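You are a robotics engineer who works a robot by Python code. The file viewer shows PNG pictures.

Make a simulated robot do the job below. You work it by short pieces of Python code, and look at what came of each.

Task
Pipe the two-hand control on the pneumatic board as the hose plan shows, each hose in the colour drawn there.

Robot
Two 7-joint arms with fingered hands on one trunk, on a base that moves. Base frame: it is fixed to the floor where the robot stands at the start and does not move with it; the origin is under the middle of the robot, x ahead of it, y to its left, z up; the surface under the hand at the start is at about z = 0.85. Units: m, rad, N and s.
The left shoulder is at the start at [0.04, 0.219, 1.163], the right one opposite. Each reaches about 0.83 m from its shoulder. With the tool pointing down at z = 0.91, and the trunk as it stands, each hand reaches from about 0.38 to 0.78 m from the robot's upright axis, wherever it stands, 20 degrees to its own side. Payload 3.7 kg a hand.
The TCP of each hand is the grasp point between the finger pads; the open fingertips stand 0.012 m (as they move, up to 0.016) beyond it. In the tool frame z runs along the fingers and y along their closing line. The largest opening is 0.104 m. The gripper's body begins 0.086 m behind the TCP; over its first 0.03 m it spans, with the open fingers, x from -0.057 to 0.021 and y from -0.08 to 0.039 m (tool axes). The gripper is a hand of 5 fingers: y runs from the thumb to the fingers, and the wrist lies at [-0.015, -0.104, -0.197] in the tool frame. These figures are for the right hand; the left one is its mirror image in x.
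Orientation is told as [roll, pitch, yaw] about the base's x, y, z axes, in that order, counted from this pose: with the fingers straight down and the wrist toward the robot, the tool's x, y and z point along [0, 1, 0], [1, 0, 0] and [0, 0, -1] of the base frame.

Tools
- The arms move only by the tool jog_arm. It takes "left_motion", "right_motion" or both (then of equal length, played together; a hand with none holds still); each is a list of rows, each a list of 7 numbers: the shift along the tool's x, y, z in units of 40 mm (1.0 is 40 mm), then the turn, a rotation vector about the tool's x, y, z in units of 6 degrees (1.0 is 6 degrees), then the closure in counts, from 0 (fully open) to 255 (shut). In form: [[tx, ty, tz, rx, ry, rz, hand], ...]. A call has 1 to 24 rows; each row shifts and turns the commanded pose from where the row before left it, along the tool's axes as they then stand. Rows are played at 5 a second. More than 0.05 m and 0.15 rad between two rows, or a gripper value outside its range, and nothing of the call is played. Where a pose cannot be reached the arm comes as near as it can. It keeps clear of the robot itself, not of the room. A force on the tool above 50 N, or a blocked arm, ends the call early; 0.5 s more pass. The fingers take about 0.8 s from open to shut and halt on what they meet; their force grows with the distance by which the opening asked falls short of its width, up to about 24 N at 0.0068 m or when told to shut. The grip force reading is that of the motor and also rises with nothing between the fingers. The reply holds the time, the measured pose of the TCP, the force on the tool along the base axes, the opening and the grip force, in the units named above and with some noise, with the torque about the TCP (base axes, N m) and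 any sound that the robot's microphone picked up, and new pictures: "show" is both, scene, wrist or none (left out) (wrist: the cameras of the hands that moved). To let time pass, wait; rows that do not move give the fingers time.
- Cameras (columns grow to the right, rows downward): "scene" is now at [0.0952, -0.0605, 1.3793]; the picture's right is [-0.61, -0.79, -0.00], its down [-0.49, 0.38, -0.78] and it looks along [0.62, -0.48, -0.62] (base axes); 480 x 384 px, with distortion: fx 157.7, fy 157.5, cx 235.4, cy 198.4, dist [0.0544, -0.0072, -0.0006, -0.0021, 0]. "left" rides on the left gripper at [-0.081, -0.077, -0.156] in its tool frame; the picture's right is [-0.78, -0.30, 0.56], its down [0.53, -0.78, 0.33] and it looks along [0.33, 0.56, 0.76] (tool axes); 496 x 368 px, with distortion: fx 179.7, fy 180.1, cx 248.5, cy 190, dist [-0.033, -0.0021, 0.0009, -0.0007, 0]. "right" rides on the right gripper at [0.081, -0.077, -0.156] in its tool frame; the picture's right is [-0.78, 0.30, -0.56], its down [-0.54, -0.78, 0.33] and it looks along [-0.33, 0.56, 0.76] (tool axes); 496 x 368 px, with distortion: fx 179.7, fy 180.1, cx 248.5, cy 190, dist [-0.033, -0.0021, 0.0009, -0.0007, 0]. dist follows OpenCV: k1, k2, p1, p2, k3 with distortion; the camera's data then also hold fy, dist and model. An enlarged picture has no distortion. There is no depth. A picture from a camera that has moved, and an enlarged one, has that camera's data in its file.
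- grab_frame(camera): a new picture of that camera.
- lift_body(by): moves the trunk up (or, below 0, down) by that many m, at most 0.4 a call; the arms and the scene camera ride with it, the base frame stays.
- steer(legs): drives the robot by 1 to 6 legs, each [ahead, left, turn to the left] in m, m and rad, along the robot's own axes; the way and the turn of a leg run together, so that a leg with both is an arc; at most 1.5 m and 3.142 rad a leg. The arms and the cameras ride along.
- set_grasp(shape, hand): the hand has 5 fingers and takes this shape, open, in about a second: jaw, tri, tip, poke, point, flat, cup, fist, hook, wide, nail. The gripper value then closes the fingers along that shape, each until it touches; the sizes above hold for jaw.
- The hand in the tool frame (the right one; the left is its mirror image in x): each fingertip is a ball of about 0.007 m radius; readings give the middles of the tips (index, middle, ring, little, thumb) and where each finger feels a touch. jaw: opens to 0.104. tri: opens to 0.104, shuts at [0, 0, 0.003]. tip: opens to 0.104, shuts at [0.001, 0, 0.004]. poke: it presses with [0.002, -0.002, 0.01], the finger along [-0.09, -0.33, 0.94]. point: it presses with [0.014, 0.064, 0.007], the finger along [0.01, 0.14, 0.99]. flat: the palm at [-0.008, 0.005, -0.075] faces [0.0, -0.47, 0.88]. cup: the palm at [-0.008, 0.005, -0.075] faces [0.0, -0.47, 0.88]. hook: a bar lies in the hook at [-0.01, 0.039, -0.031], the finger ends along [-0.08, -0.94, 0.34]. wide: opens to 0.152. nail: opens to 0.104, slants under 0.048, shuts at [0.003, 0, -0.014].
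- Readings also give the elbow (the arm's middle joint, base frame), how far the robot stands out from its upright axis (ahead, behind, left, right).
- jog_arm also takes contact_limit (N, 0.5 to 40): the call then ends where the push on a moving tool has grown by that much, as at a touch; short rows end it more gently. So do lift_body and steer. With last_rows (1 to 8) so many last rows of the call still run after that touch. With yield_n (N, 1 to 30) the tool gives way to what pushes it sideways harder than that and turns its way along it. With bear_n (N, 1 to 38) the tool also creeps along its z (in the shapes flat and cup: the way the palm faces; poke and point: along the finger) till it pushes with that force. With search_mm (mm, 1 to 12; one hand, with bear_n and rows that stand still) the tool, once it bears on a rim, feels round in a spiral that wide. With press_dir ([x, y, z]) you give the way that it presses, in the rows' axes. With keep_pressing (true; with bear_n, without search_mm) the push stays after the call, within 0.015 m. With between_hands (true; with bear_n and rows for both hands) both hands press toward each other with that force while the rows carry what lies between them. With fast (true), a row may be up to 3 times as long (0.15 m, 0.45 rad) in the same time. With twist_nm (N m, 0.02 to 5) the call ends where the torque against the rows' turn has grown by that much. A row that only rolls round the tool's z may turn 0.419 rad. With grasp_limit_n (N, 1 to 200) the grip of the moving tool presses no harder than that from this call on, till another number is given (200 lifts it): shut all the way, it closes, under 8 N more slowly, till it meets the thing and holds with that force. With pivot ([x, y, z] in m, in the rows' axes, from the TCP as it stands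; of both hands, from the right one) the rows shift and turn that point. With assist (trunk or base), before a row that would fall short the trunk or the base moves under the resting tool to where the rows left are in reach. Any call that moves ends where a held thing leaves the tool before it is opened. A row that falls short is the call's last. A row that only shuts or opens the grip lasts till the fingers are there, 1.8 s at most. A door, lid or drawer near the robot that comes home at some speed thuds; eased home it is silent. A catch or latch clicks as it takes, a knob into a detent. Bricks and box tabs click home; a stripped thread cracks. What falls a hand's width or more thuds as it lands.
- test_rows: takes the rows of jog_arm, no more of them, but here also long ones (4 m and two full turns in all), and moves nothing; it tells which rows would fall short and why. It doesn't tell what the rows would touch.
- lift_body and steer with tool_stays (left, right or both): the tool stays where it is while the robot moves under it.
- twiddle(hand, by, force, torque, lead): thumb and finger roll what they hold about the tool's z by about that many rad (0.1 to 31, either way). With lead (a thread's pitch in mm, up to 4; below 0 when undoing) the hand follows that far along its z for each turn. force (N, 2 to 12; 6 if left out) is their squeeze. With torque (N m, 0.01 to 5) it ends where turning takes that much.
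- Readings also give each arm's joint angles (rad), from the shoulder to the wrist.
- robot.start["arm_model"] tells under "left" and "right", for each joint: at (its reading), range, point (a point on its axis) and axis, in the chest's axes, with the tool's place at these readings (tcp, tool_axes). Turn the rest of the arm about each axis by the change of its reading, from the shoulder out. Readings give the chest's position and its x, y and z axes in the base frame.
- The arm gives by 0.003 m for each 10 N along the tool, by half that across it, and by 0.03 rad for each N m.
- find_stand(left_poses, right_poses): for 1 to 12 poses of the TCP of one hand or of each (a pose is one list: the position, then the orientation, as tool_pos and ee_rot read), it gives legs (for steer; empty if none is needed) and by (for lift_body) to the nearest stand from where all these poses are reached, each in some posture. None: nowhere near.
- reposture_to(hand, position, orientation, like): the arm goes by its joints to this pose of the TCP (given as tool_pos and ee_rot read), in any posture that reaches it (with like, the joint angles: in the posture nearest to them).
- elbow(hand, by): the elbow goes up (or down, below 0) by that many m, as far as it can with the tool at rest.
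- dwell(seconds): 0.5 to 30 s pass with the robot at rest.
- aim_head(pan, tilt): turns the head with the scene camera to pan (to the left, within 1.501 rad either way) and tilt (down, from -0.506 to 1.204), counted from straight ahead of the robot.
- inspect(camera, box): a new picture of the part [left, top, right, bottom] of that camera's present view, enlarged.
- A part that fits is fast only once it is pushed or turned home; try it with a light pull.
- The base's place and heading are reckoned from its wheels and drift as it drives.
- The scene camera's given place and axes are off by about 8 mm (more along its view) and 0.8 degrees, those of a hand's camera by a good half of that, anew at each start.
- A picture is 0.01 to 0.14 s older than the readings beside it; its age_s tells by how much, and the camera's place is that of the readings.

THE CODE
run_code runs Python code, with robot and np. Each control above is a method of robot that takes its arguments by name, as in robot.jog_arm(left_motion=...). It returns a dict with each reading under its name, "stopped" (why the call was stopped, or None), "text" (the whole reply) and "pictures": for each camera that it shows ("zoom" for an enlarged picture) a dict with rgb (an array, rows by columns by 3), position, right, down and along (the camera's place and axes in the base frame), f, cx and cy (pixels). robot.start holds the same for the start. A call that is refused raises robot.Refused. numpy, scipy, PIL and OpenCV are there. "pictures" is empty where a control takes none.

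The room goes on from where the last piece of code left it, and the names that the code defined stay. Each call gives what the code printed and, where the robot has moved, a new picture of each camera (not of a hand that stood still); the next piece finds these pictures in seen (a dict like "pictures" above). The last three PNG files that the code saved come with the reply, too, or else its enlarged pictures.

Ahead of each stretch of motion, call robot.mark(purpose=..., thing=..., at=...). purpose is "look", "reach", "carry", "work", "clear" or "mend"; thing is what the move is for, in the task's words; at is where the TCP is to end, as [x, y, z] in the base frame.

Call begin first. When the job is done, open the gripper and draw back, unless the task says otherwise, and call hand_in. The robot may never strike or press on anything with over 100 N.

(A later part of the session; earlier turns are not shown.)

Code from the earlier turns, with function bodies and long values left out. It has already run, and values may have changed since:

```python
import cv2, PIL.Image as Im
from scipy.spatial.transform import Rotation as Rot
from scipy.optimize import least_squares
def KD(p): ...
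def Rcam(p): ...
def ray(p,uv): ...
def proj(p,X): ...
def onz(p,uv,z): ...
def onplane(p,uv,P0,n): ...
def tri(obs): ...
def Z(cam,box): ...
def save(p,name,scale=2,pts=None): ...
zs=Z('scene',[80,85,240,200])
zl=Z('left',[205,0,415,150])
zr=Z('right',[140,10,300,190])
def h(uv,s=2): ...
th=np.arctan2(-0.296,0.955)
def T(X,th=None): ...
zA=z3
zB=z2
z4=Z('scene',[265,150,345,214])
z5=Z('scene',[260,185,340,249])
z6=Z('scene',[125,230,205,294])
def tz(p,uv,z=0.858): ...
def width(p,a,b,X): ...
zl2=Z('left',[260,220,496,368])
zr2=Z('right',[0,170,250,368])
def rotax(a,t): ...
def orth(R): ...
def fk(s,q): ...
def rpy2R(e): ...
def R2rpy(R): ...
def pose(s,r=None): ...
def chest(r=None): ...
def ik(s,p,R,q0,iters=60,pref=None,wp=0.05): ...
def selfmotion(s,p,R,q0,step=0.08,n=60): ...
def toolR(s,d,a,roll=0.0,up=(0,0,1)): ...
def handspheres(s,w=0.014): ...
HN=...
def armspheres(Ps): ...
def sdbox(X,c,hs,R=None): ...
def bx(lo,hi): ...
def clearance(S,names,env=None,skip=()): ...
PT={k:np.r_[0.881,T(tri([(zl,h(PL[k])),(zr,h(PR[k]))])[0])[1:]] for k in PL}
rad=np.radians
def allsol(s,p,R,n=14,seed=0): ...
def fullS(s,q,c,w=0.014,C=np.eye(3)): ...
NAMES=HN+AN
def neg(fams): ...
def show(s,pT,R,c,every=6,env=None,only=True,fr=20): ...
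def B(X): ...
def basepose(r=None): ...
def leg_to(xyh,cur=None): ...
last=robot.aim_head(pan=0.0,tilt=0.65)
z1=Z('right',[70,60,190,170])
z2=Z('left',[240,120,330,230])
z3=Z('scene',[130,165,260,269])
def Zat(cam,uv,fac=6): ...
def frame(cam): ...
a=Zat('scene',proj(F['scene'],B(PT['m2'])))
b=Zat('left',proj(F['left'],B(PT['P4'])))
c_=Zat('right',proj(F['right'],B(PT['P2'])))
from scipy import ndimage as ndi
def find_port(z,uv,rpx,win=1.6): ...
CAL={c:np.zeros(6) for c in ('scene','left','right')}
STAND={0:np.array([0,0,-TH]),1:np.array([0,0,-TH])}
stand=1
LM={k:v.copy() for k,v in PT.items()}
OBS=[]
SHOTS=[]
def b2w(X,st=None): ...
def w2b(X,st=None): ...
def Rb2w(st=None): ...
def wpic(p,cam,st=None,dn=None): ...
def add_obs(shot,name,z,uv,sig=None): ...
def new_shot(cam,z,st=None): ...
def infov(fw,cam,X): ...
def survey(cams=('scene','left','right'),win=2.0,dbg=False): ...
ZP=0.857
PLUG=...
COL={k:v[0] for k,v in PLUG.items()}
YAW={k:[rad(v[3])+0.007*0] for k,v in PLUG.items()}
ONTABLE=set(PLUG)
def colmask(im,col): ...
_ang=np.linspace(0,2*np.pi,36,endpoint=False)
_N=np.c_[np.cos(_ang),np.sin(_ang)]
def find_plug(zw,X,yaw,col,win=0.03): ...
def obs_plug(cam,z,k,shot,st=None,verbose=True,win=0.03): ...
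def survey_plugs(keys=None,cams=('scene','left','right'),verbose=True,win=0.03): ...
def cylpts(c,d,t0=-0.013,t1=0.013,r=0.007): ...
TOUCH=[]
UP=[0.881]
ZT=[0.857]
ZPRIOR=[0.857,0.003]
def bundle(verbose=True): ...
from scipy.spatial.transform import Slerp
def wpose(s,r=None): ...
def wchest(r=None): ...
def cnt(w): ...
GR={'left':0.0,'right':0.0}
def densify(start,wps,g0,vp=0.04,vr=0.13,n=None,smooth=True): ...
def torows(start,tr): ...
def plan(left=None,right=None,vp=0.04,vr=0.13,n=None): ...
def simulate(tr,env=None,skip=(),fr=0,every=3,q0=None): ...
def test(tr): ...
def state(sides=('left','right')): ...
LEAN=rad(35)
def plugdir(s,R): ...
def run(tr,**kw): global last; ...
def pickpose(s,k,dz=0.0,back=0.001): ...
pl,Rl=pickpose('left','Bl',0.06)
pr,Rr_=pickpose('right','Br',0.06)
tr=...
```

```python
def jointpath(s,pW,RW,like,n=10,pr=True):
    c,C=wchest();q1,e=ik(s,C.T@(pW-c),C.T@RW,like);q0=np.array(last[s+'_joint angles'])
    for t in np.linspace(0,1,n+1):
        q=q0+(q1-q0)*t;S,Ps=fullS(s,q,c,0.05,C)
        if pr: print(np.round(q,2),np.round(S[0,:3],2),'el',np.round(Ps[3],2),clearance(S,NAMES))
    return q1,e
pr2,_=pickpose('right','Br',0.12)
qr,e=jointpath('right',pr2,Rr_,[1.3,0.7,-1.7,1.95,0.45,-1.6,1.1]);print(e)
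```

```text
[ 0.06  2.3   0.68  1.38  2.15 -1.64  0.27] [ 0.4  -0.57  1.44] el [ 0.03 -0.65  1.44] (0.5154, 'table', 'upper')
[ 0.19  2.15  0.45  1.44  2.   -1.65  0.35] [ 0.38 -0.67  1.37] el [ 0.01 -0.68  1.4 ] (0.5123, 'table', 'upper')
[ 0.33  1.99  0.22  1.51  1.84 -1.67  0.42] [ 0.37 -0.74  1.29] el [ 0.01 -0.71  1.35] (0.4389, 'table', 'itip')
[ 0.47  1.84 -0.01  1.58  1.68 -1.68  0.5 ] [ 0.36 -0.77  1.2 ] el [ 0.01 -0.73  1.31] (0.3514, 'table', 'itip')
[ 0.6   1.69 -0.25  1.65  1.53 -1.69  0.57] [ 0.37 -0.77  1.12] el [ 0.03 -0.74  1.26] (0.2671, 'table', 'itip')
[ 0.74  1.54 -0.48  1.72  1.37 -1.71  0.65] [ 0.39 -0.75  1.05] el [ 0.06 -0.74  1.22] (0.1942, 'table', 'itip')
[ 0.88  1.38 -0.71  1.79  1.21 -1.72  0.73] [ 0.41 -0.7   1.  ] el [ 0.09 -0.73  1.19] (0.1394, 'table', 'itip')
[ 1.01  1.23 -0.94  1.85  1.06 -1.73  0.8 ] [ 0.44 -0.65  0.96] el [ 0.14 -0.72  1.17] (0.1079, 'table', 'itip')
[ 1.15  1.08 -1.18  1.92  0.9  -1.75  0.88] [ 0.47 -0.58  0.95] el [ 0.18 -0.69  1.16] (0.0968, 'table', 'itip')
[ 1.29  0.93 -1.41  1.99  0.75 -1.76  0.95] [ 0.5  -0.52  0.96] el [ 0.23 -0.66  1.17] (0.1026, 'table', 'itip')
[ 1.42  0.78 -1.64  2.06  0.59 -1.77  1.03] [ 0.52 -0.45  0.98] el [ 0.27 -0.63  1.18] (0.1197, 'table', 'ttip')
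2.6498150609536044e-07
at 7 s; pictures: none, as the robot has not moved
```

```python
def repost(s,pW,RW,like):
    global last
    last=robot.reposture_to(hand=s,position=w2b(pW).tolist(),orientation=R2rpy(Rb2w().T@RW).tolist(),like=[float(v) for v in like])
def mark(purpose,thing,pW): robot.mark(purpose=purpose,thing=thing,at=[round(float(v),4) for v in w2b(pW)])
mark('reach','blue hose',pickpose('right','Br')[0])
repost('right',pr2,Rr_,qr);state(['right'])
pl,Rl=pickpose('left','Bl',0.04);pr,Rr_=pickpose('right','Br',0.04)
tr=plan(left=[(pl+[-0.03,-0.03,0.12],Rl,cnt(0.03)),(pl,Rl,cnt(0.021))],right=[(pr,Rr_,cnt(0.021))])
mark('reach','blue hose',pickpose('left','Bl')[0])
run(tr);state();print(pl,pr);print(last['text'])
```

```text
right p [ 0.4698 -0.452   0.9794] d [ 0.0201 -0.9998 -0.0019] F [ 0.6 -0.3  0. ] w 0.1037 gf 0.1 
   q [ 1.37  0.78 -1.57  2.06  0.56 -1.8   0.99] el [ 0.265 -0.629  1.173] (0.1925, 'table', 'cam')
t 11.9 chest [-0.0122 -0.2051  1.22  ] stopped None {}
left p [0.4576 0.0416 0.902 ] d [-0.0072  1.     -0.0039] F [-0.   0.8 -0.6] w 0.0189 gf 0.1 
   q [ 1.67  0.58 -2.22  1.99  0.67 -1.52  1.46] el [0.299 0.18  1.236] (0.1176, 'table', 'cam')
right p [ 0.4687 -0.4532  0.9007] d [ 0.0202 -0.9998 -0.0009] F [ 0.3 -0.   1. ] w 0.019 gf 0.1 
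   q [ 1.23  0.75 -1.68  1.97  0.4  -1.68  1.09] el [ 0.262 -0.622  1.139] (0.1138, 'table', 'cam')
t 16.6 chest [-0.0109 -0.2046  1.2222] stopped None {}
[0.459  0.0418 0.9001] [ 0.4694 -0.4525  0.9001]
t: 16.6
left_tool_pos: [0.4471, -0.0952, 0.902]
left_ee_rot: [0.607, 0.004, -0.285]
left_contact_force: [0.2, 0.8, -0.6]
left_torque: [0.01, -0.04, -0.02]
left_grip_width: 0.0189
left_gripper_force: 0.1
left_shape: tip
left_fingertips: [[-0.0002, 0.0173, 0.0043], [0.0095, -0.0041, -0.0482], [0.0241, -0.007, -0.0553], [0.0363, -0.0081, -0.0624], [-0.0002, -0.0176, 0.003]]
left_joint angles: [1.667, 0.583, -2.224, 1.986, 0.667, -1.52, 1.463]
left_elbow: [0.3327, 0.0818, 1.2381]
right_tool_pos: [0.3152, -0.5722, 0.9007]
right_ee_rot: [-0.61, -0.002, -0.272]
right_contact_force: [0.3, -0.1, 1.0]
right_torque: [0.02, -0.02, -0.01]
right_grip_width: 0.019
right_gripper_force: 0.1
right_shape: tip
right_fingertips: [[0.0013, 0.0163, 0.0042], [-0.0096, -0.0038, -0.0476], [-0.0246, -0.0067, -0.0548], [-0.0379, -0.0081, -0.0626], [-0.0004, -0.0187, 0.0028]]
right_joint angles: [1.232, 0.75, -1.679, 1.97, 0.398, -1.681, 1.093]
right_elbow: [0.0681, -0.6729, 1.1421]
left joints allow a turn about the tool's z of: [4.014, -1.745]
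right joints allow a turn about the tool's z of: [0.524, -3.84]
trunk travel left (down, up): [-0.46, 0.011]
robot x, y, heading: [-0.0735, -0.1928, -0.281]
stands out: [0.525, 0.297, 0.455, 0.486]
chest position: [-0.0724, -0.196, 1.2222]
chest axes: [[0.9594, -0.2821, -0.0028], [0.2821, 0.9594, 0.0002], [0.0026, -0.0009, 1.0]]
head pan, tilt: [0.0, 0.649]
at 17 s; pictures: scene, right, left
```

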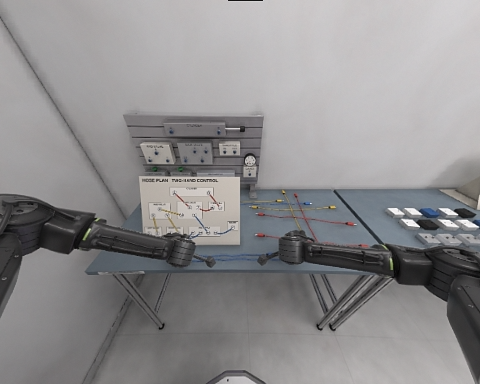

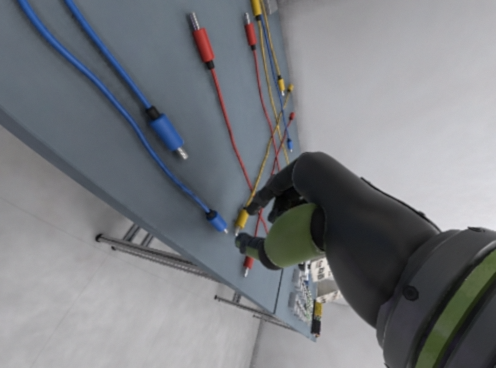

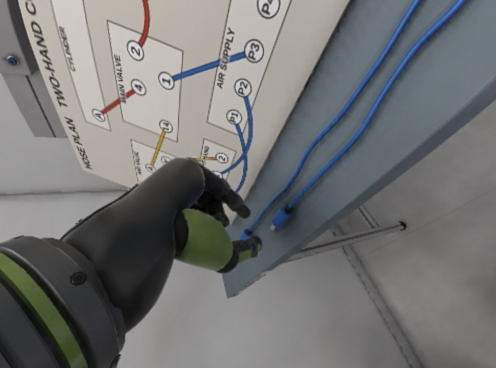

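```python
survey_plugs(['Bl','Br','Ar','Al','Jl','Il','Fl','Er','Gn','Hn','Cr'],cams=('left','right'),win=0.012)
bundle()
for k in ('Bl','Br'): print(k,LM[k],np.degrees(YAW[k]))
def overlay(z,cam,s,name,idx=None):
    zw=wpic(z,cam);c,C=wchest();S,Ps=fullS(s,last[s+'_joint angles'],c,last[s+'_grip_width']/2+0.007,C)
    p,R=wpose(s);Hs=handspheres(s,last[s+'_grip_width']/2+0.007);S[:len(Hs),:3]=p+Hs[:,:3]@R.T
    im=cv2.resize(z['rgb'],None,fx=2,fy=2,interpolation=cv2.INTER_CUBIC);im=np.clip(im.astype(float)*1.5,0,255).astype(np.uint8)
    for i,s_ in enumerate(S):
        if idx is not None and i not in idx: continue
        dz=(s_[:3]-zw['position'])@zw['along']
        if dz<0.03: continue
        uv=proj(zw,s_[:3])*2+0.5;cv2.circle(im,(int(uv[0]),int(uv[1])),int(2*z['f']*s_[3]/dz),(0,255,0),1)
    Im.fromarray(im).save(name)
overlay(Z('scene',[245,205,365,301]),'scene','right','a.png',range(20,36))
overlay(Z('right',[190,130,340,280]),'right','right','b.png',range(0,16))
overlay(Z('left',[160,130,310,280]),'left','left','c.png',range(0,16))
```

```text
left Bl [0.4632 0.0472 0.8576] 88.7 0.69 -0.21
  rej left Al (array([0.4951, 0.1625, 0.8576]), np.float64(1.3448494426033404), np.float64(0.0008249454304736496), np.float64(-0.002065115128818841))
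   right Br [ 0.4678 -0.4565  0.8576] -86.7 0.78 -0.65
   right Ar [ 0.4852 -0.3484  0.8576] -90.7 0.19 0.22
   right Jl [ 0.5869 -0.3151  0.8576] 81.0 0.21 0.01
   right Il [ 0.7278 -0.335   0.8575] 84.3 0.22 -0.09
   right Er [ 0.8435 -0.4587  0.8576] -85.9 0.35 -0.59
   right Gn [ 0.5017 -0.5048  0.8575] 178.8 0.35 -0.07
  rej right Hn (array([ 0.4636, -0.5741,  0.8575]), np.float64(3.343188161985862), np.float64(0.0014212068829197884), np.float64(-0.004166706436843199))
   right Cr [ 0.8158 -0.6133  0.8576] -85.4 0.57 -0.59
n 148 rms mm 0.5805650931541247 chi 0.40226538533112255 UP [np.float64(0.8747679386076438)] ZT [np.float64(0.8583591864226827)] stand [0.0011 0.0041 0.2972]
scene [ 0.0023  0.0029  0.008   0.001  -0.0005 -0.0066]
left [ 0.0024  0.0022  0.0035  0.0019 -0.0001  0.0015]
right [-0.0059 -0.0045  0.006  -0.0004 -0.0001  0.0035]
worst [('Br', 7, np.float64(0.7)), ('Bl', 1, np.float64(2.3)), ('tO', 0, np.float64(1.8)), ('Bl', 2, np.float64(2.1)), ('P1', 2, np.float64(1.9))] dn [0.001  0.0016 0.0011 0.0002 0.0002 0.0002]
Bl [0.4591 0.0439 0.8584] [90.     88.8957 90.7043 90.5544 91.7207 89.0983 88.6808]
Br [ 0.4692 -0.4548  0.8586] [-90.     -87.3776 -88.7565 -88.9006 -88.9925 -89.0213 -86.6935]
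at 17 s; pictures: a.png, b.png, c.png
```

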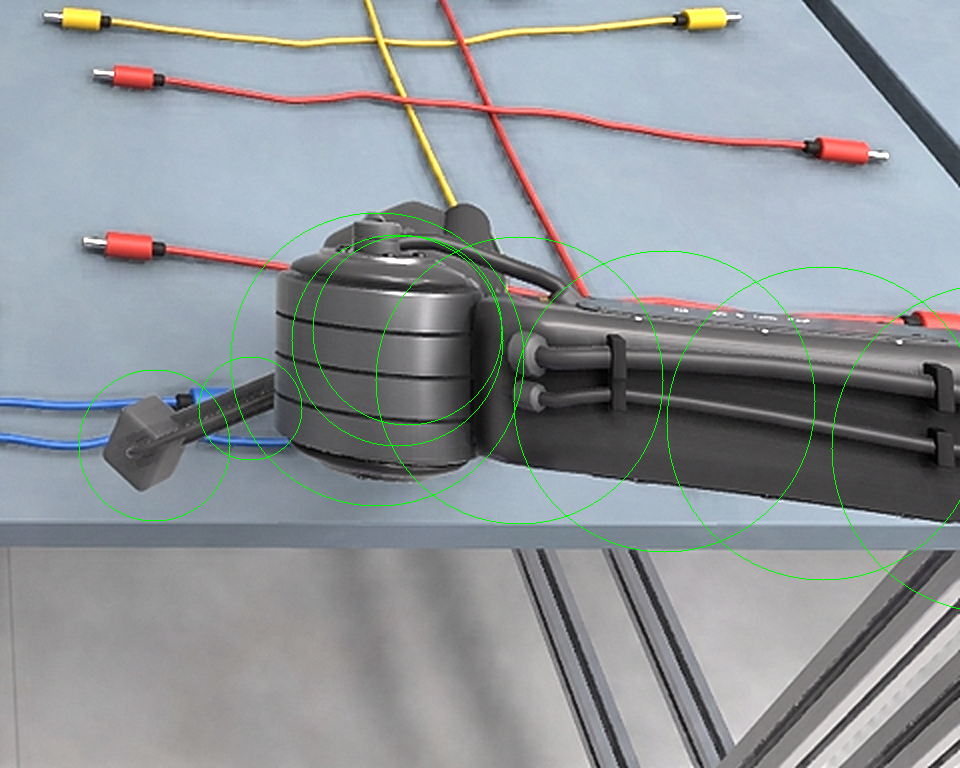

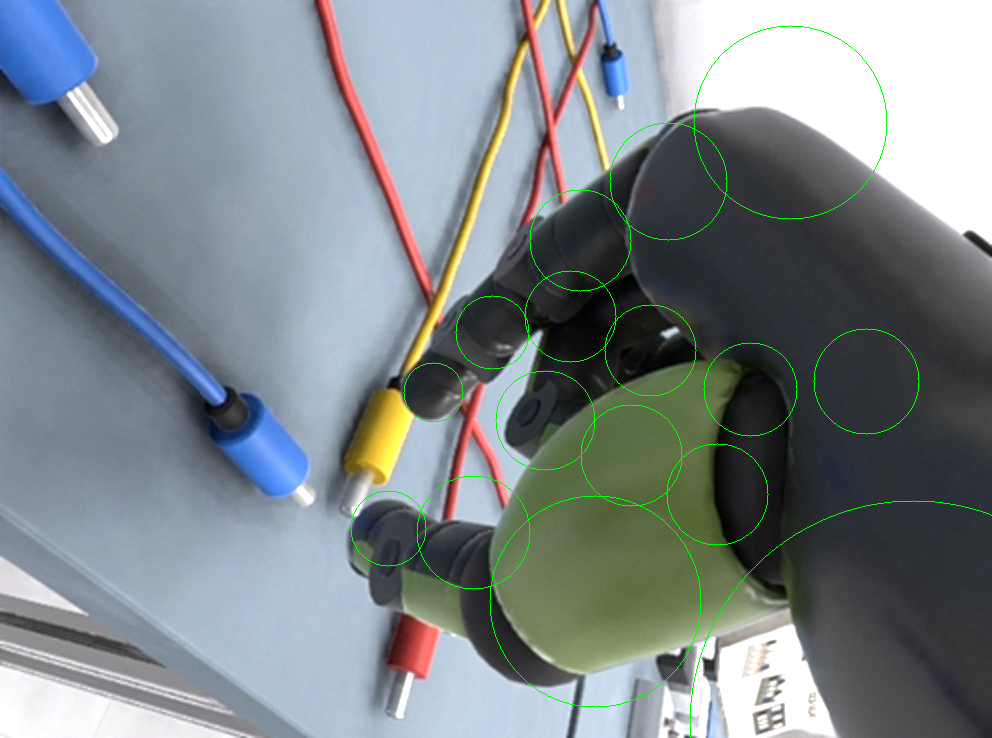

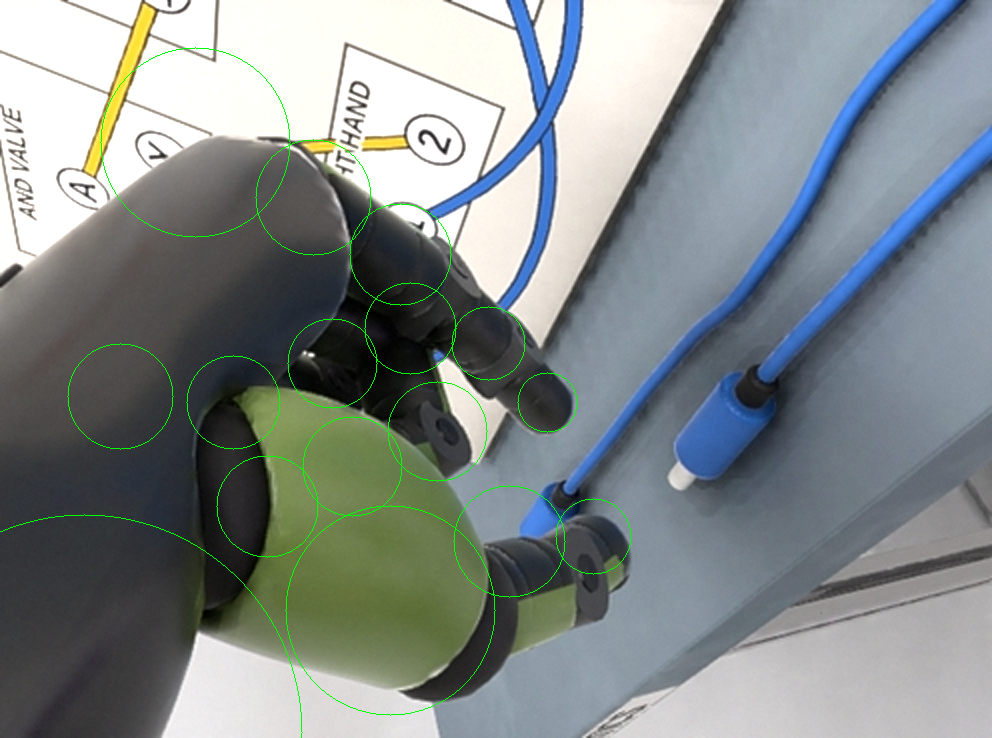

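```python
def handspheres(s,w=0.014):
    S=[(0,w,0.004,.007),(0.002,w+.008,-.018,.008),(0.005,w+.016,-.045,.01),(0.006,.028,-.07,.01),(0.008,.02,-.095,.014),
       (0,-w,0.003,.008),(0,-w-.012,-.022,.01),(0.002,-w-.024,-.06,.014),(0,-.045,-.105,.02),
       (-.010,.033,-.027,.01),(-.010,.007,-.027,.01),(-.028,.033,-.033,.01),(-.026,.006,-.035,.01),(-.046,.03,-.045,.01),(-.042,.004,-.043,.01),(-.047,.025,-.07,.01),
       (0,.005,-.10,.024),(-.034,.005,-.095,.024),(0,-.025,-.115,.024),(-.034,-.025,-.112,.024),
       (-.015,-.052,-.128,.036),(-.015,-.071,-.153,.038),(-.015,-.104,-.197,.05),
       (0.085,-.083,-.165,.02),(0.045,-.08,-.16,.012)]
    S=np.array(S)
    if s=='left': S[:,0]*=-1
    return S
def armspheres(Ps):
    out=[]
    for t in np.linspace(0.15,0.85,6): out.append(np.r_[Ps[5]+(Ps[3]-Ps[5])*t,0.038+0.014*t])
    out.append(np.r_[Ps[3],0.065])
    for t in np.linspace(0.2,0.8,4): out.append(np.r_[Ps[3]+(Ps[1]-Ps[3])*t,0.058])
    return np.array(out)
def pickpose(s,k,dz=0.0,back=0.001):
    yaw=np.median(YAW[k]);d=np.array([np.cos(yaw),np.sin(yaw),0]);R=toolR(s,d,LEAN)
    return np.r_[LM[k][:2],ZT[0]]-back*d-R@np.array([0,0,0.0035])+[0,0,dz],R
pl,Rl=pickpose('left','Bl',0.0);pr,Rr_=pickpose('right','Br',0.0)
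tr=plan(left=[(pl+[0,0,0.015],Rl),(pl,Rl)],right=[(pr+[0,0,0.015],Rr_),(pr,Rr_)],vp=0.012)
run(tr,contact_limit=3);state();print(pl,pr);print(last['text'])
save(Z('right',[210,190,300,270]),'a.png');save(Z('left',[200,190,290,270]),'b.png')
```

```text
left p [0.4587 0.0414 0.8616] d [-0.0032  1.     -0.0009] F [-0.5 -0.4  2.6] w 0.0193 gf 0.1 
   q [ 1.52  0.57 -2.18  1.9   0.56 -1.52  1.46] el [0.298 0.178 1.198] (0.0912, 'table', 'cam')
right p [ 0.4694 -0.4528  0.8624] d [ 0.0192 -0.9998  0.0031] F [ 0.3 -1.   2.2] w 0.0188 gf 0.0 
   q [ 1.16  0.72 -1.71  1.89  0.33 -1.63  1.13] el [ 0.261 -0.613  1.121] (0.0879, 'table', 'cam')
t 18.9 chest [-0.0121 -0.204   1.2237] stopped None {'left_touch': [[-0.0024, 0.0195, 0.0127], None, None, None, [-0.0036, -0.0216, 0.012]], 'right_touch': [[0.0027, 0.019, 0.0132], None, None, None, [0.0031, -0.0218, 0.0122]]}
[0.4591 0.0409 0.8612] [ 0.4692 -0.4518  0.8612]
t: 18.9
left_tool_pos: [0.4485, -0.0984, 0.8616]
left_ee_rot: [0.61, -0.007, -0.294]
left_contact_force: [-0.6, -0.2, 2.6]
left_torque: [0.06, 0.01, 0.01]
left_grip_width: 0.0193
left_gripper_force: 0.1
left_shape: tip
left_fingertips: [[-0.0002, 0.0173, 0.0043], [0.0095, -0.0041, -0.0482], [0.0241, -0.007, -0.0553], [0.0363, -0.0081, -0.0624], [0.0004, -0.0189, 0.0033]]
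left_touch: [[-0.0024, 0.0195, 0.0127], -, -, -, [-0.0036, -0.0216, 0.012]]
left_joint angles: [1.522, 0.569, -2.183, 1.902, 0.557, -1.518, 1.463]
left_elbow: [0.3328, 0.0783, 1.1971]
right_tool_pos: [0.314, -0.574, 0.8624]
right_ee_rot: [-0.614, -0.004, -0.278]
right_contact_force: [0.0, -1.0, 2.2]
right_torque: [-0.08, -0.05, -0.02]
right_grip_width: 0.0188
right_gripper_force: 0.0
right_shape: tip
right_fingertips: [[0.0, 0.0171, 0.0038], [-0.0096, -0.0038, -0.0476], [-0.0246, -0.0067, -0.0548], [-0.0379, -0.0081, -0.0626], [-0.0004, -0.0187, 0.0028]]
right_touch: [[0.0027, 0.019, 0.0132], -, -, -, [0.0031, -0.0218, 0.0122]]
right_joint angles: [1.159, 0.721, -1.707, 1.892, 0.326, -1.63, 1.131]
right_elbow: [0.0682, -0.6663, 1.119]
left joints allow a turn about the tool's z of: [3.84, -1.745]
right joints allow a turn about the tool's z of: [1.92, -3.84]
trunk travel left (down, up): [-0.46, 0.011]
robot x, y, heading: [-0.0735, -0.1928, -0.281]
stands out: [0.524, 0.297, 0.451, 0.48]
chest position: [-0.0736, -0.1951, 1.2237]
chest axes: [[0.9594, -0.2822, -0.0021], [0.2822, 0.9594, 0.0003], [0.002, -0.0009, 1.0]]
head pan, tilt: [0.0, 0.649]
at 19 s; pictures: scene, right, left, a.png, b.png
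```

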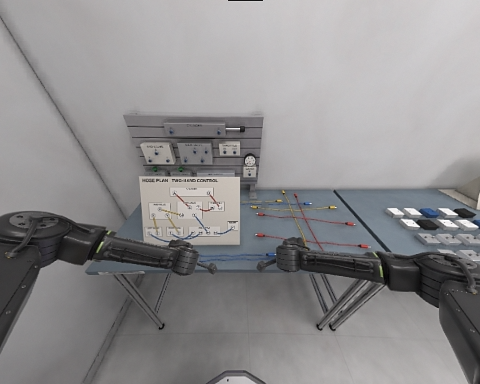

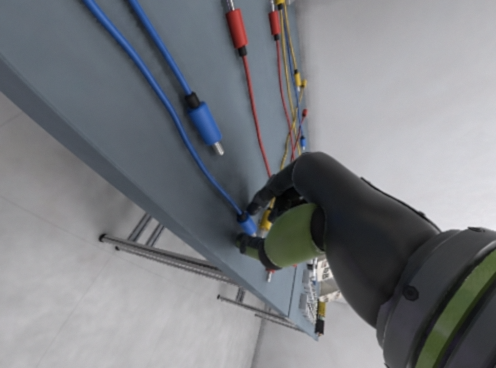

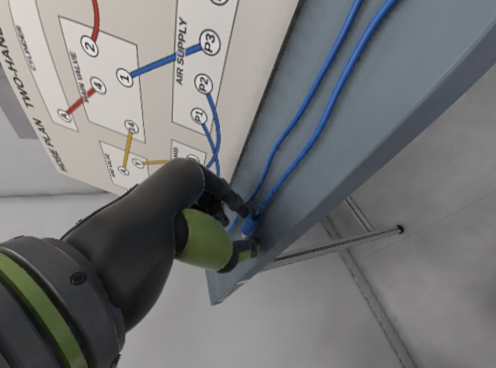

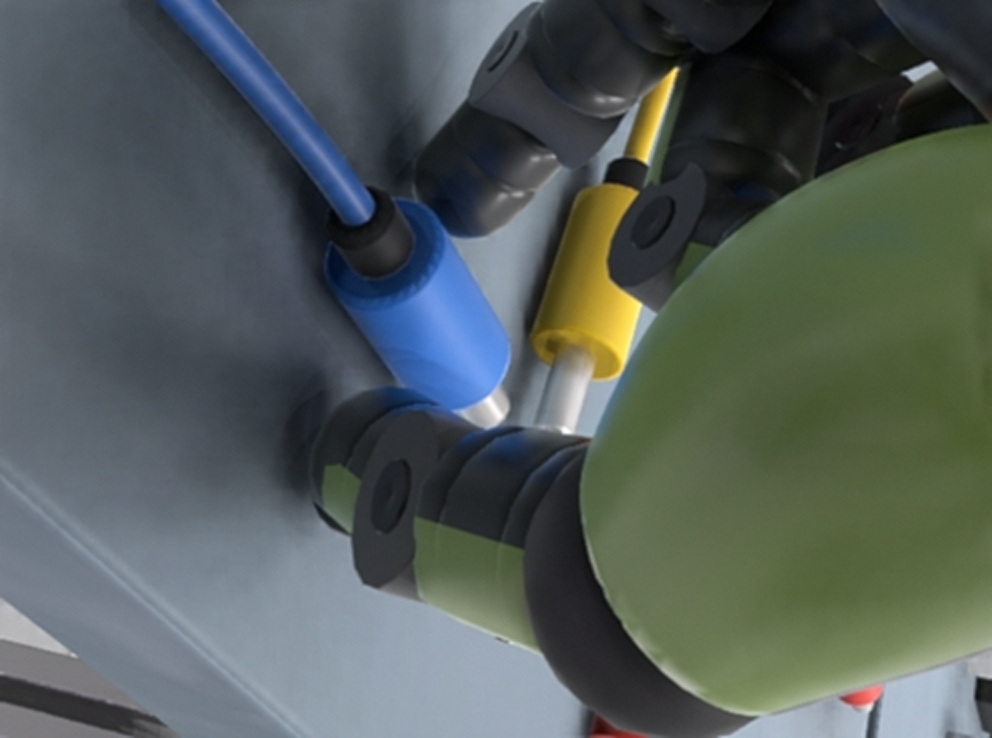

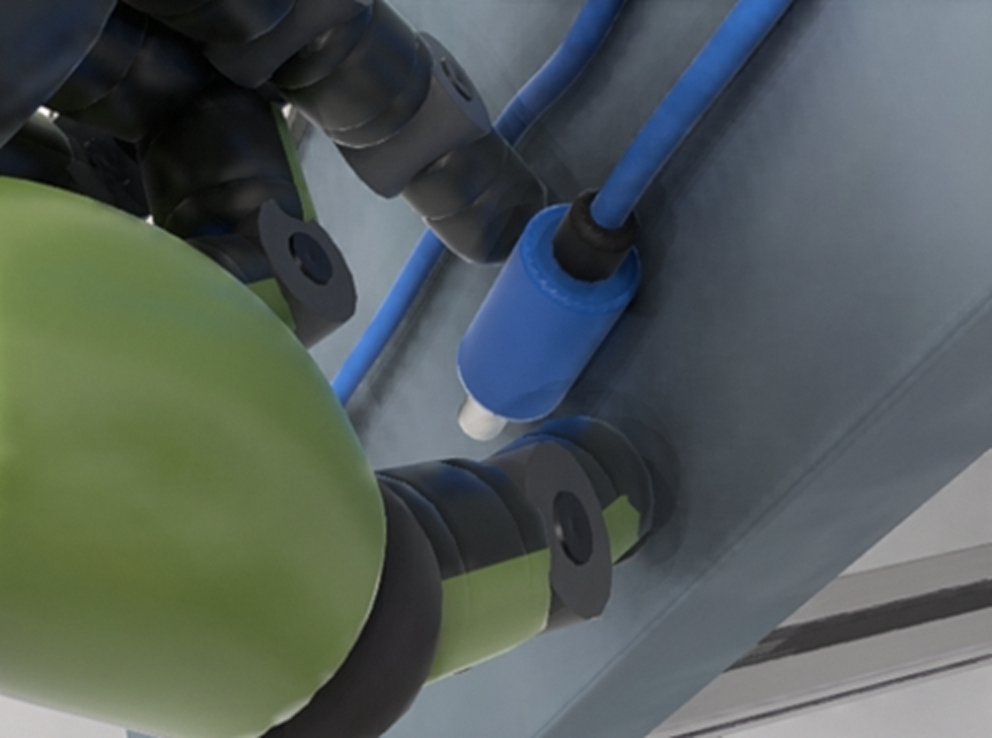

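```python
ZPRIOR[:]=[0.857,0.0005]
def grip(g,sides,**kw):
    global last
    last=robot.jog_arm(**{s+'_motion':[[0,0,0,0,0,0,float(g)]] for s in sides},**kw)
    for s in sides: GR[s]=float(g)
grip(255,['left','right']);state();print(last['left_fingertips'],last['right_fingertips'])
save(Z('right',[210,190,300,270]),'a.png');save(Z('left',[200,190,290,270]),'b.png')
```

```text
left p [0.46   0.0414 0.8635] d [-0.0042  1.     -0.0019] F [ 0.6 -1.   3.5] w 0.0 gf 12.8 
   q [ 1.52  0.57 -2.18  1.9   0.56 -1.52  1.46] el [0.298 0.178 1.198] (0.0913, 'table', 'cam')
right p [ 0.4708 -0.4526  0.8625] d [ 0.0202 -0.9998  0.0051] F [1.2 0.8 4.6] w 0.0 gf 16.7 
   q [ 1.16  0.72 -1.71  1.89  0.32 -1.63  1.13] el [ 0.261 -0.612  1.121] (0.0883, 'table', 'cam')
t 19.6 chest [-0.012  -0.2038  1.2237] stopped None {'left_touch': [[-0.0013, 0.0112, 0.0095], None, None, None, [0.0007, -0.0056, 0.0048]], 'right_touch': [[0.0005, 0.0113, 0.0097], None, None, None, [-0.0005, -0.006, 0.0048]]}
[[0.0002, 0.0121, 0.0058], [0.0095, -0.0041, -0.0482], [0.0241, -0.007, -0.0553], [0.0363, -0.0081, -0.0624], [-0.0003, -0.0112, 0.0044]] [[-0.0003, 0.0125, 0.0063], [-0.0096, -0.0038, -0.0476], [-0.0246, -0.0067, -0.0548], [-0.0379, -0.0081, -0.0626], [-0.0011, -0.0122, 0.0035]]
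at 20 s; pictures: scene, right, left, a.png, b.png
```

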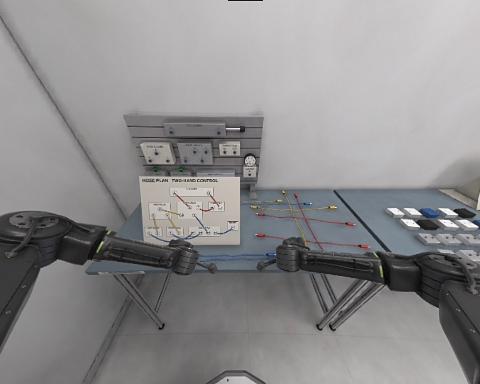

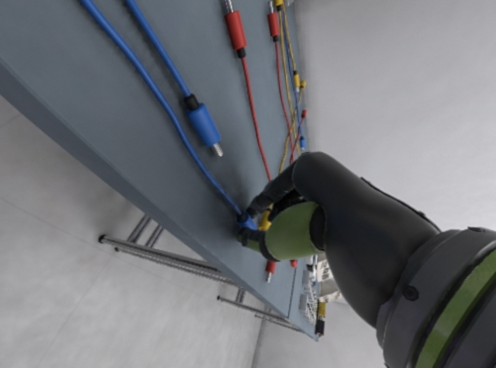

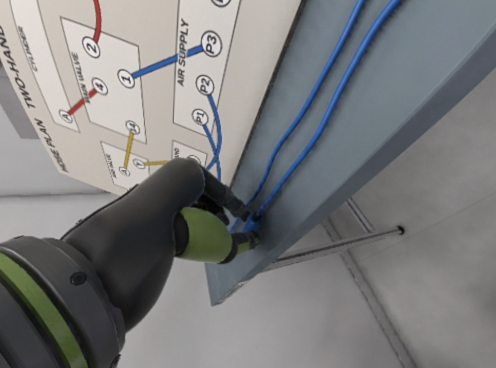

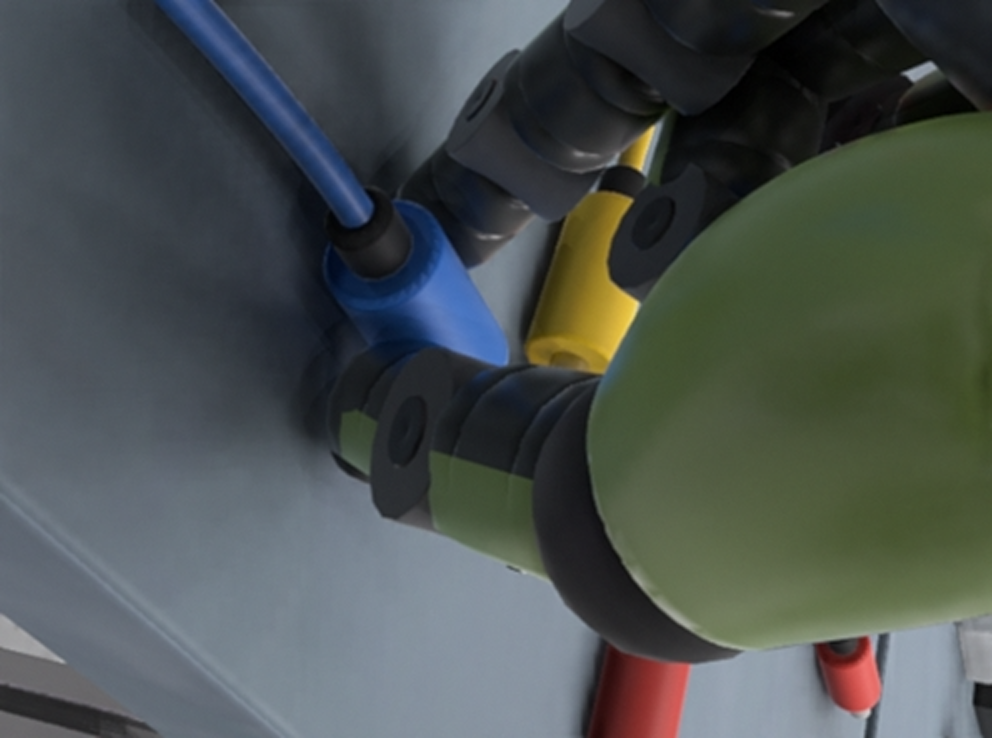

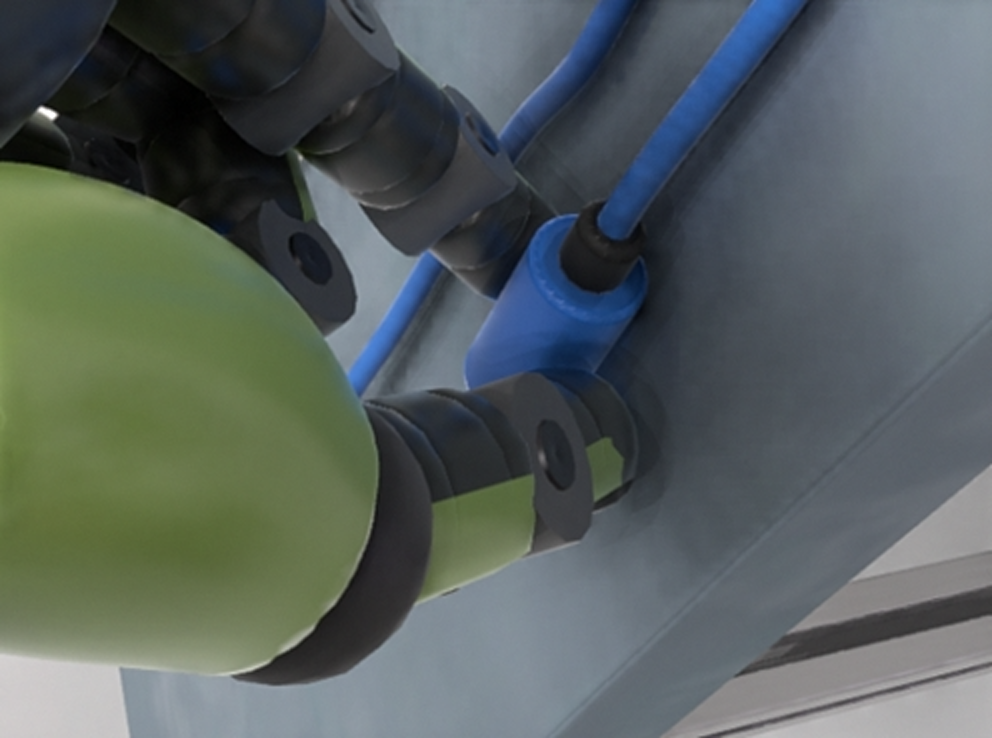

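```python
G0={s:wpose(s) for s in ('left','right')}
zpre={s:Z(s,[210,190,300,270] if s=='right' else [200,190,290,270]) for s in ('left','right')}
mark('carry','blue hose',LM['P1']-[0.013,0,0])
pl,Rl=wpose('left');pr,Rr_=wpose('right')
tr=plan(left=[(pl+[0,0,0.015],Rl),(pl+[0,-0.015,0.06],Rl)],right=[(pr+[0,0,0.015],Rr_),(pr+[0,0.015,0.06],Rr_)],vp=0.018)
run(tr);state();print(last['left_fingertips'],last['right_fingertips'])
save(Z('right',[210,190,300,270]),'a.png');save(Z('left',[200,190,290,270]),'b.png')
```

```text
left p [0.459  0.0278 0.9216] d [-0.0012  1.      0.0071] F [-0.6  0.8 -0.5] w 0.0064 gf 10.6 
   q [ 1.64  0.57 -2.12  2.    0.68 -1.61  1.4 ] el [0.3  0.18 1.23] (0.1445, 'table', 'cam')
right p [ 0.4702 -0.4389  0.9204] d [ 0.0202 -0.9998  0.0041] F [ 0.5 -1.4 -0.4] w 0.0064 gf 11.2 
   q [ 1.26  0.72 -1.64  1.99  0.44 -1.75  1.08] el [ 0.272 -0.61   1.144] (0.1433, 'table', 'cam')
t 21.3 chest [-0.0107 -0.2026  1.2225] stopped None {'left_touch': [[-0.0023, 0.0064, 0.0055], None, None, None, [-0.0016, -0.007, 0.0056]], 'right_touch': [[0.0011, 0.0064, 0.0048], None, None, None, [0.0017, -0.0068, 0.0036]]}
[[-0.0005, 0.0113, 0.004], [0.0077, -0.0023, -0.0594], [0.0247, -0.0055, -0.0652], [0.037, -0.0059, -0.0699], [-0.0006, -0.0118, 0.0027]] [[0.0004, 0.0107, 0.0035], [-0.0097, -0.0032, -0.0577], [-0.0248, -0.0053, -0.0655], [-0.0367, -0.0062, -0.0703], [0.0001, -0.0116, 0.0034]]
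at 21 s; pictures: scene, right, left, a.png, b.png
```

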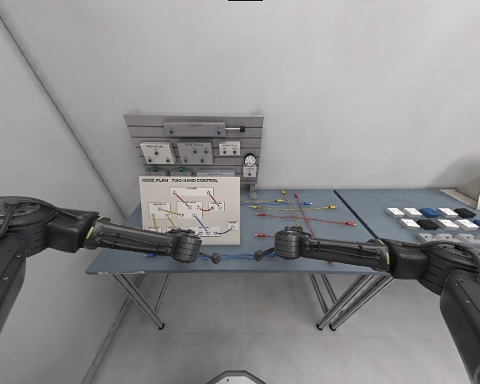

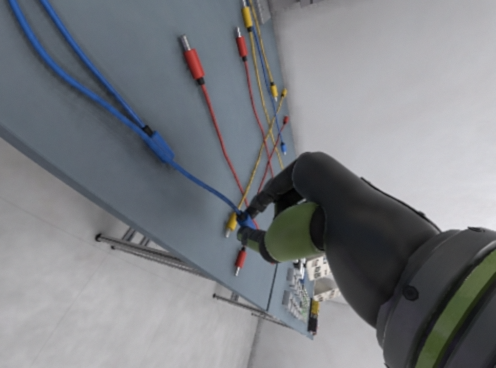

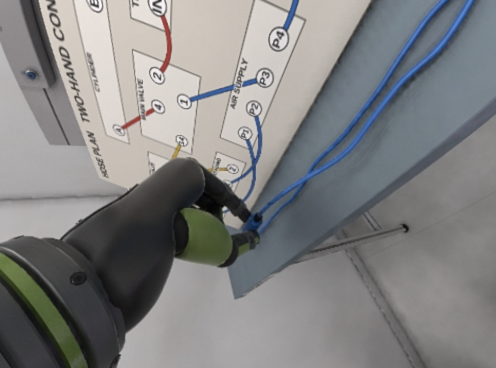

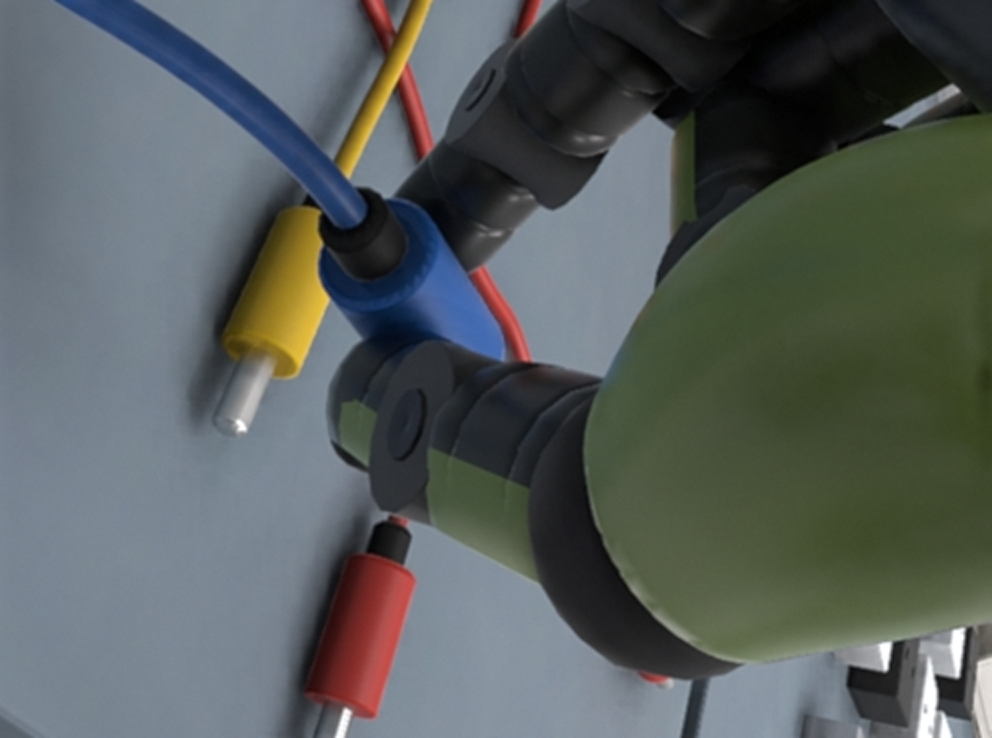

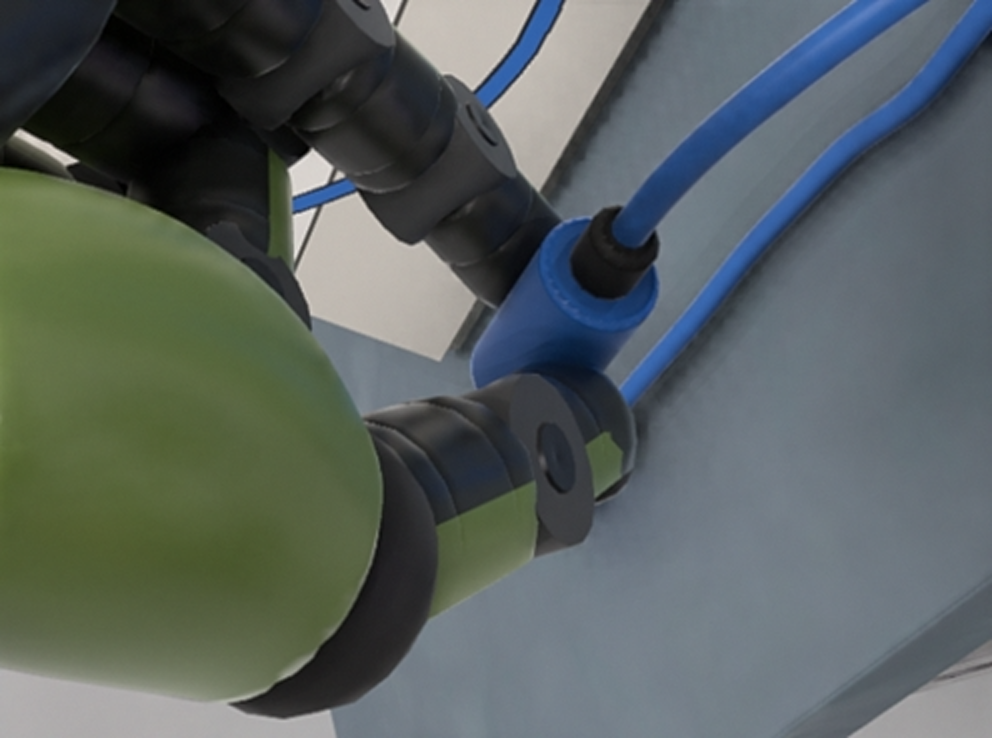

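```python
bundle(False)
w1,w2,w3=wpic(z1,'right',1),wpic(z2,'left',1),wpic(z3,'scene',1)
ws,wl,wr=wpic(zs,'scene',0),wpic(zl,'left',0),wpic(zr,'right',0)
print('TR',tri([(w1,h((494,174))),(w2,h((332,269))),(w3,h((801,84))),(ws,h((883,466))),(wl,h((875,420))),(wr,h((555,686)))]))
print('TL',tri([(w3,h((65,84))),(ws,h((140,584))),(wr,h((131,214)))]))
print('BR',tri([(w1,h((302,667))),(w2,h((621,626))),(w3,h((800,588)))]))
print('foot',tri([(w1,h((529,470))),(w2,h((499,398)))]))
print('supply BR front',tri([(w1,h((657,194))),(w2,h((281,229)))]))
wb=wpic(b,'left',1);wc=wpic(c_,'right',1);wa=wpic(a,'scene',1)
print('supply TR',tri([(wb,h((497,258))),(wc,h((903,556)))]),'BR',tri([(wb,h((580,342))),(wc,h((885,692)))]),'back TR',tri([(wb,h((467,197))),(wc,h((965,515)))]))
def onu(p,uv,u): return onplane(p,h(uv),[u,0,0],[1,0,0])
for n,uv in dict(cylTR=(716,67),cylBR=(717,213),mainTL=(148,300),mainBR=(565,550),thrTL=(648,292),thrBR=(897,442),andBR=(108,550),RHTL=(65,658),RHTR=(297,658),supTL=(380,660)).items(): print(n,onu(wa,uv,0.886))
for n,uv in dict(btn=(184,606),btnL=(150,610),btnR=(219,610)).items(): print(n,onu(wa,uv,0.903))
print('btn',tri([(wa,h((184,606))),(wl,h((310,546))),(wr,h((418,338))),(ws,h((393,510)))]),tri([(wl,h((183,616))),(wr,h((311,214))),(ws,h((184,543)))]))
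print('board TR',tri([(ws,h((915,84))),(wr,h((932,537)))]))
print(UP,ZT,STAND)
for k in PT: print(k,LM[k])
```

```text
TR (array([ 0.6871, -0.2181,  1.1135]), [0.001, 0.0003, 0.0005, 0.0014, 0.0021, 0.0008])
TL (array([0.6849, 0.2018, 1.1163]), [0.0006, 0.0004, 0.0004])
BR (array([ 0.5377, -0.2179,  0.8515]), [0.0014, 0.0018, 0.0004])
foot (array([ 0.7283, -0.2183,  0.8505]), [0.0007, 0.0007])
supply BR front (array([ 1.0686, -0.1004,  0.7765]), [0.0012, 0.0012])
supply TR (array([ 0.887 , -0.1898,  1.0256]), [0.0007, 0.0007]) BR (array([ 0.8962, -0.1868,  0.9538]), [0.0011, 0.0011]) back TR (array([ 0.9293, -0.1885,  1.0224]), [0.0009, 0.0009])
cylTR [ 0.886  -0.1508  1.2767]
cylBR [ 0.886  -0.1486  1.223 ]
mainTL [0.886  0.0858 1.1899]
mainBR [ 0.886  -0.0743  1.0792]
thrTL [ 0.886  -0.119   1.1921]
thrBR [ 0.886  -0.221   1.1281]
andBR [0.886  0.1286 1.0801]
RHTL [0.886  0.1613 1.0267]
RHTR [0.886  0.0543 1.0262]
supTL [0.886  0.0162 1.025 ]
btn [0.903  0.1073 1.0443]
btnL [0.903  0.1235 1.0423]
btnR [0.903  0.0916 1.0422]
btn (array([0.9014, 0.1083, 1.0438]), [0.0018, 0.0009, 0.0009, 0.0009]) (array([0.9018, 0.249 , 1.0429]), [0.0013, 0.0011, 0.0007])
board TR (array([ 0.9272, -0.3298,  1.298 ]), [0.0006, 0.0006])
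[np.float64(0.87501493967449)] [np.float64(0.8572733837942765)] {0: array([0.    , 0.    , 0.3031]), 1: array([0.0011, 0.0041, 0.2972])}
cA [0.875  0.0995 1.242 ]
cB [ 0.8751 -0.1207  1.2417]
aA [0.875  0.1992 1.1402]
aX [0.875  0.2442 1.1001]
aY [0.875  0.1542 1.1002]
m4 [0.875  0.0064 1.1499]
m2 [ 0.875  -0.0497  1.1499]
m14 [0.875  0.0623 1.1019]
m1 [ 0.875  -0.0235  1.1019]
tI [ 0.875  -0.1437  1.1477]
tO [ 0.875  -0.1938  1.1476]
gP [ 0.875  -0.2758  1.0214]
P1 [ 0.875  -0.0101  0.9845]
P2 [ 0.875  -0.0604  0.9844]
P3 [ 0.875  -0.1105  0.9844]
P4 [ 0.875  -0.1605  0.9844]
L1 [0.875  0.2771 0.9858]
L2 [0.875  0.225  0.9849]
R1 [0.875  0.1374 0.985 ]
R2 [0.875  0.0844 0.9849]
at 21 s; pictures: none, as the robot has not moved
```

```python
pb=np.array([0.537,-0.008,0.85]);pt=np.array([0.687,-0.008,1.116]);pe=(pt-pb)/np.linalg.norm(pt-pb)
UF=0.885
ENV={'plan':((pb+pt)/2,np.array([np.linalg.norm(pt-pb)/2,0.211,0.003]),np.array([pe,[0,1,0],np.cross(pe,[0,1,0])]).T),'pfoot':bx([0.537,-0.219,0.84],[0.729,0.203,0.853]),
 'table':bx([0.425,-0.82,0.82],[0.98,0.365,0.85]),'board':bx([0.926,-0.33,0.9],[0.97,0.325,1.30]),'wall':bx([-1,0.63,0],[2,0.7,3]),'back':bx([0.99,-2,0],[1.1,1,3]),
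 'cyl':bx([UF,-0.151,1.222],[0.93,0.13,1.278]),'and':bx([UF,0.128,1.078],[0.93,0.27,1.18]),'main':bx([UF,-0.075,1.078],[0.93,0.087,1.191]),
 'thr':bx([UF,-0.222,1.127],[0.93,-0.118,1.193]),'sup':bx([UF,-0.19,0.96],[0.93,0.017,1.026]),'RH':bx([UF,0.054,0.96],[0.93,0.162,1.027]),'LH':bx([UF,0.194,0.96],[0.93,0.303,1.027]),
 'btnR':bx([0.885,0.091,1.027],[0.919,0.125,1.05]),'btnL':bx([0.885,0.232,1.027],[0.919,0.266,1.05]),'gauge':bx([0.882,-0.31,1.0],[0.93,-0.243,1.135])}
def inspose(s,k,roll,gap=0.0,off=None,dirt=None):
    """TCP pose with the stem tip 'gap' before the port's face (gap=-0.012: home)"""
    R=toolR(s,[1,0,0],LEAN,rad(roll));tip=np.array([0,0,0.0035])+0.027*np.array([(-1 if s=='right' else 1)*np.cos(LEAN),0,np.sin(LEAN)])
    return LM[k]-[gap,0,0]-R@tip,R
def handclear(s,p,R,w=0.014,env=None,fr=0):
    Hs=handspheres(s,w);return clearance(np.c_[p+Hs[:,:3]@R.T,Hs[:,3]][fr:],HN[fr:],env)
for k,s in [('P1','right'),('P2','right'),('P3','right'),('P4','right'),('L1','left'),('L2','left'),('R1','left'),('R2','left'),('m1','left'),('gP','left'),('aX','right'),('m14','right')]:
    row=[]
    for ro in (-45,-30,-15,0,15,30,45,60):
        c1=handclear(s,*inspose(s,k,ro,0.008),env={'plan':ENV['plan']});c2=handclear(s,*inspose(s,k,ro,-0.013),env={a_:b_ for a_,b_ in ENV.items() if a_!='plan'});row.append(f"{ro}:{c1[0]*1000:.0f}{c1[2]}/{c2[0]*1000:.0f}{c2[1]}")
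    print(k,s,row)
```

```text
P1 right ['-45:-16cam/4RH', '-30:-18cam/5RH', '-15:-23cam/14sup', '0:-14cam/13sup', '15:-2cam/15sup', '30:8wrist/12sup', '45:28cam/7sup', '60:44cam/6sup']
P2 right ['-45:-16cam/4sup', '-30:-18cam/4sup', '-15:-23cam/10sup', '0:-14cam/12sup', '15:-2cam/15sup', '30:10wrist/12sup', '45:28cam/7sup', '60:44cam/6sup']
P3 right ['-45:-16cam/4sup', '-30:-18cam/4sup', '-15:-23cam/10sup', '0:-14cam/12sup', '15:-2cam/15sup', '30:14cam/12sup', '45:30cam/7sup', '60:44cam/6sup']
P4 right ['-45:-16cam/4sup', '-30:-18cam/4sup', '-15:-21cam/10sup', '0:5cam/12sup', '15:28cam/15sup', '30:46cam/12sup', '45:59cam/11sup', '60:68cam/14sup']
L1 left ['-45:36wrist/4LH', '-30:64j7/4LH', '-15:89palm1/4btnL', '0:98palm1/4btnL', '15:111iMCP/6btnL', '30:125iMCP/12LH', '45:141iMCP/13LH', '60:158iMCP/14LH']
L2 left ['-45:-2cam/4RH', '-30:29cam/5RH', '-15:56j7/14LH', '0:76palm3/10btnL', '15:86palm1/6btnL', '30:97iMCP/6btnL', '45:109iMCP/4btnL', '60:123iMCP/4btnL']
R1 left ['-45:-16cam/4RH', '-30:-17cam/4RH', '-15:-23cam/4btnR', '0:-2cam/4btnR', '15:22cam/6btnR', '30:40cam/12RH', '45:54cam/13LH', '60:63cam/7LH']
R2 left ['-45:-16cam/4sup', '-30:-18cam/6sup', '-15:-23cam/14RH', '0:-14cam/9btnR', '15:-2cam/6btnR', '30:12cam/6btnR', '45:28cam/4btnR', '60:43cam/4btnR']
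m1 left ['-45:77palm1/6main', '-30:84iMCP/6main', '-15:73cam/4main', '0:54cam/4main', '15:30cam/4main', '30:3cam/4main', '45:-16cam/4main', '60:-14cam/4main']
gP left ['-45:47cam/8gauge', '-30:19cam/3gauge', '-15:-4cam/3gauge', '0:-14cam/1gauge', '15:-20cam/1gauge', '30:-6cam/1gauge', '45:10cam/1gauge', '60:25cam/5gauge']
aX right ['-45:94cam/16and', '-30:83cam/8and', '-15:71cam/6and', '0:53cam/5and', '15:29cam/4and', '30:1cam/4and', '45:-17cam/4and', '60:-13cam/4and']
m14 right ['-45:77palm1/4and', '-30:84iMCP/6and', '-15:73cam/6main', '0:54cam/5main', '15:30cam/4main', '30:3cam/4main', '45:-16cam/4main', '60:-14cam/4main']
at 21 s; pictures: none, as the robot has not moved
```

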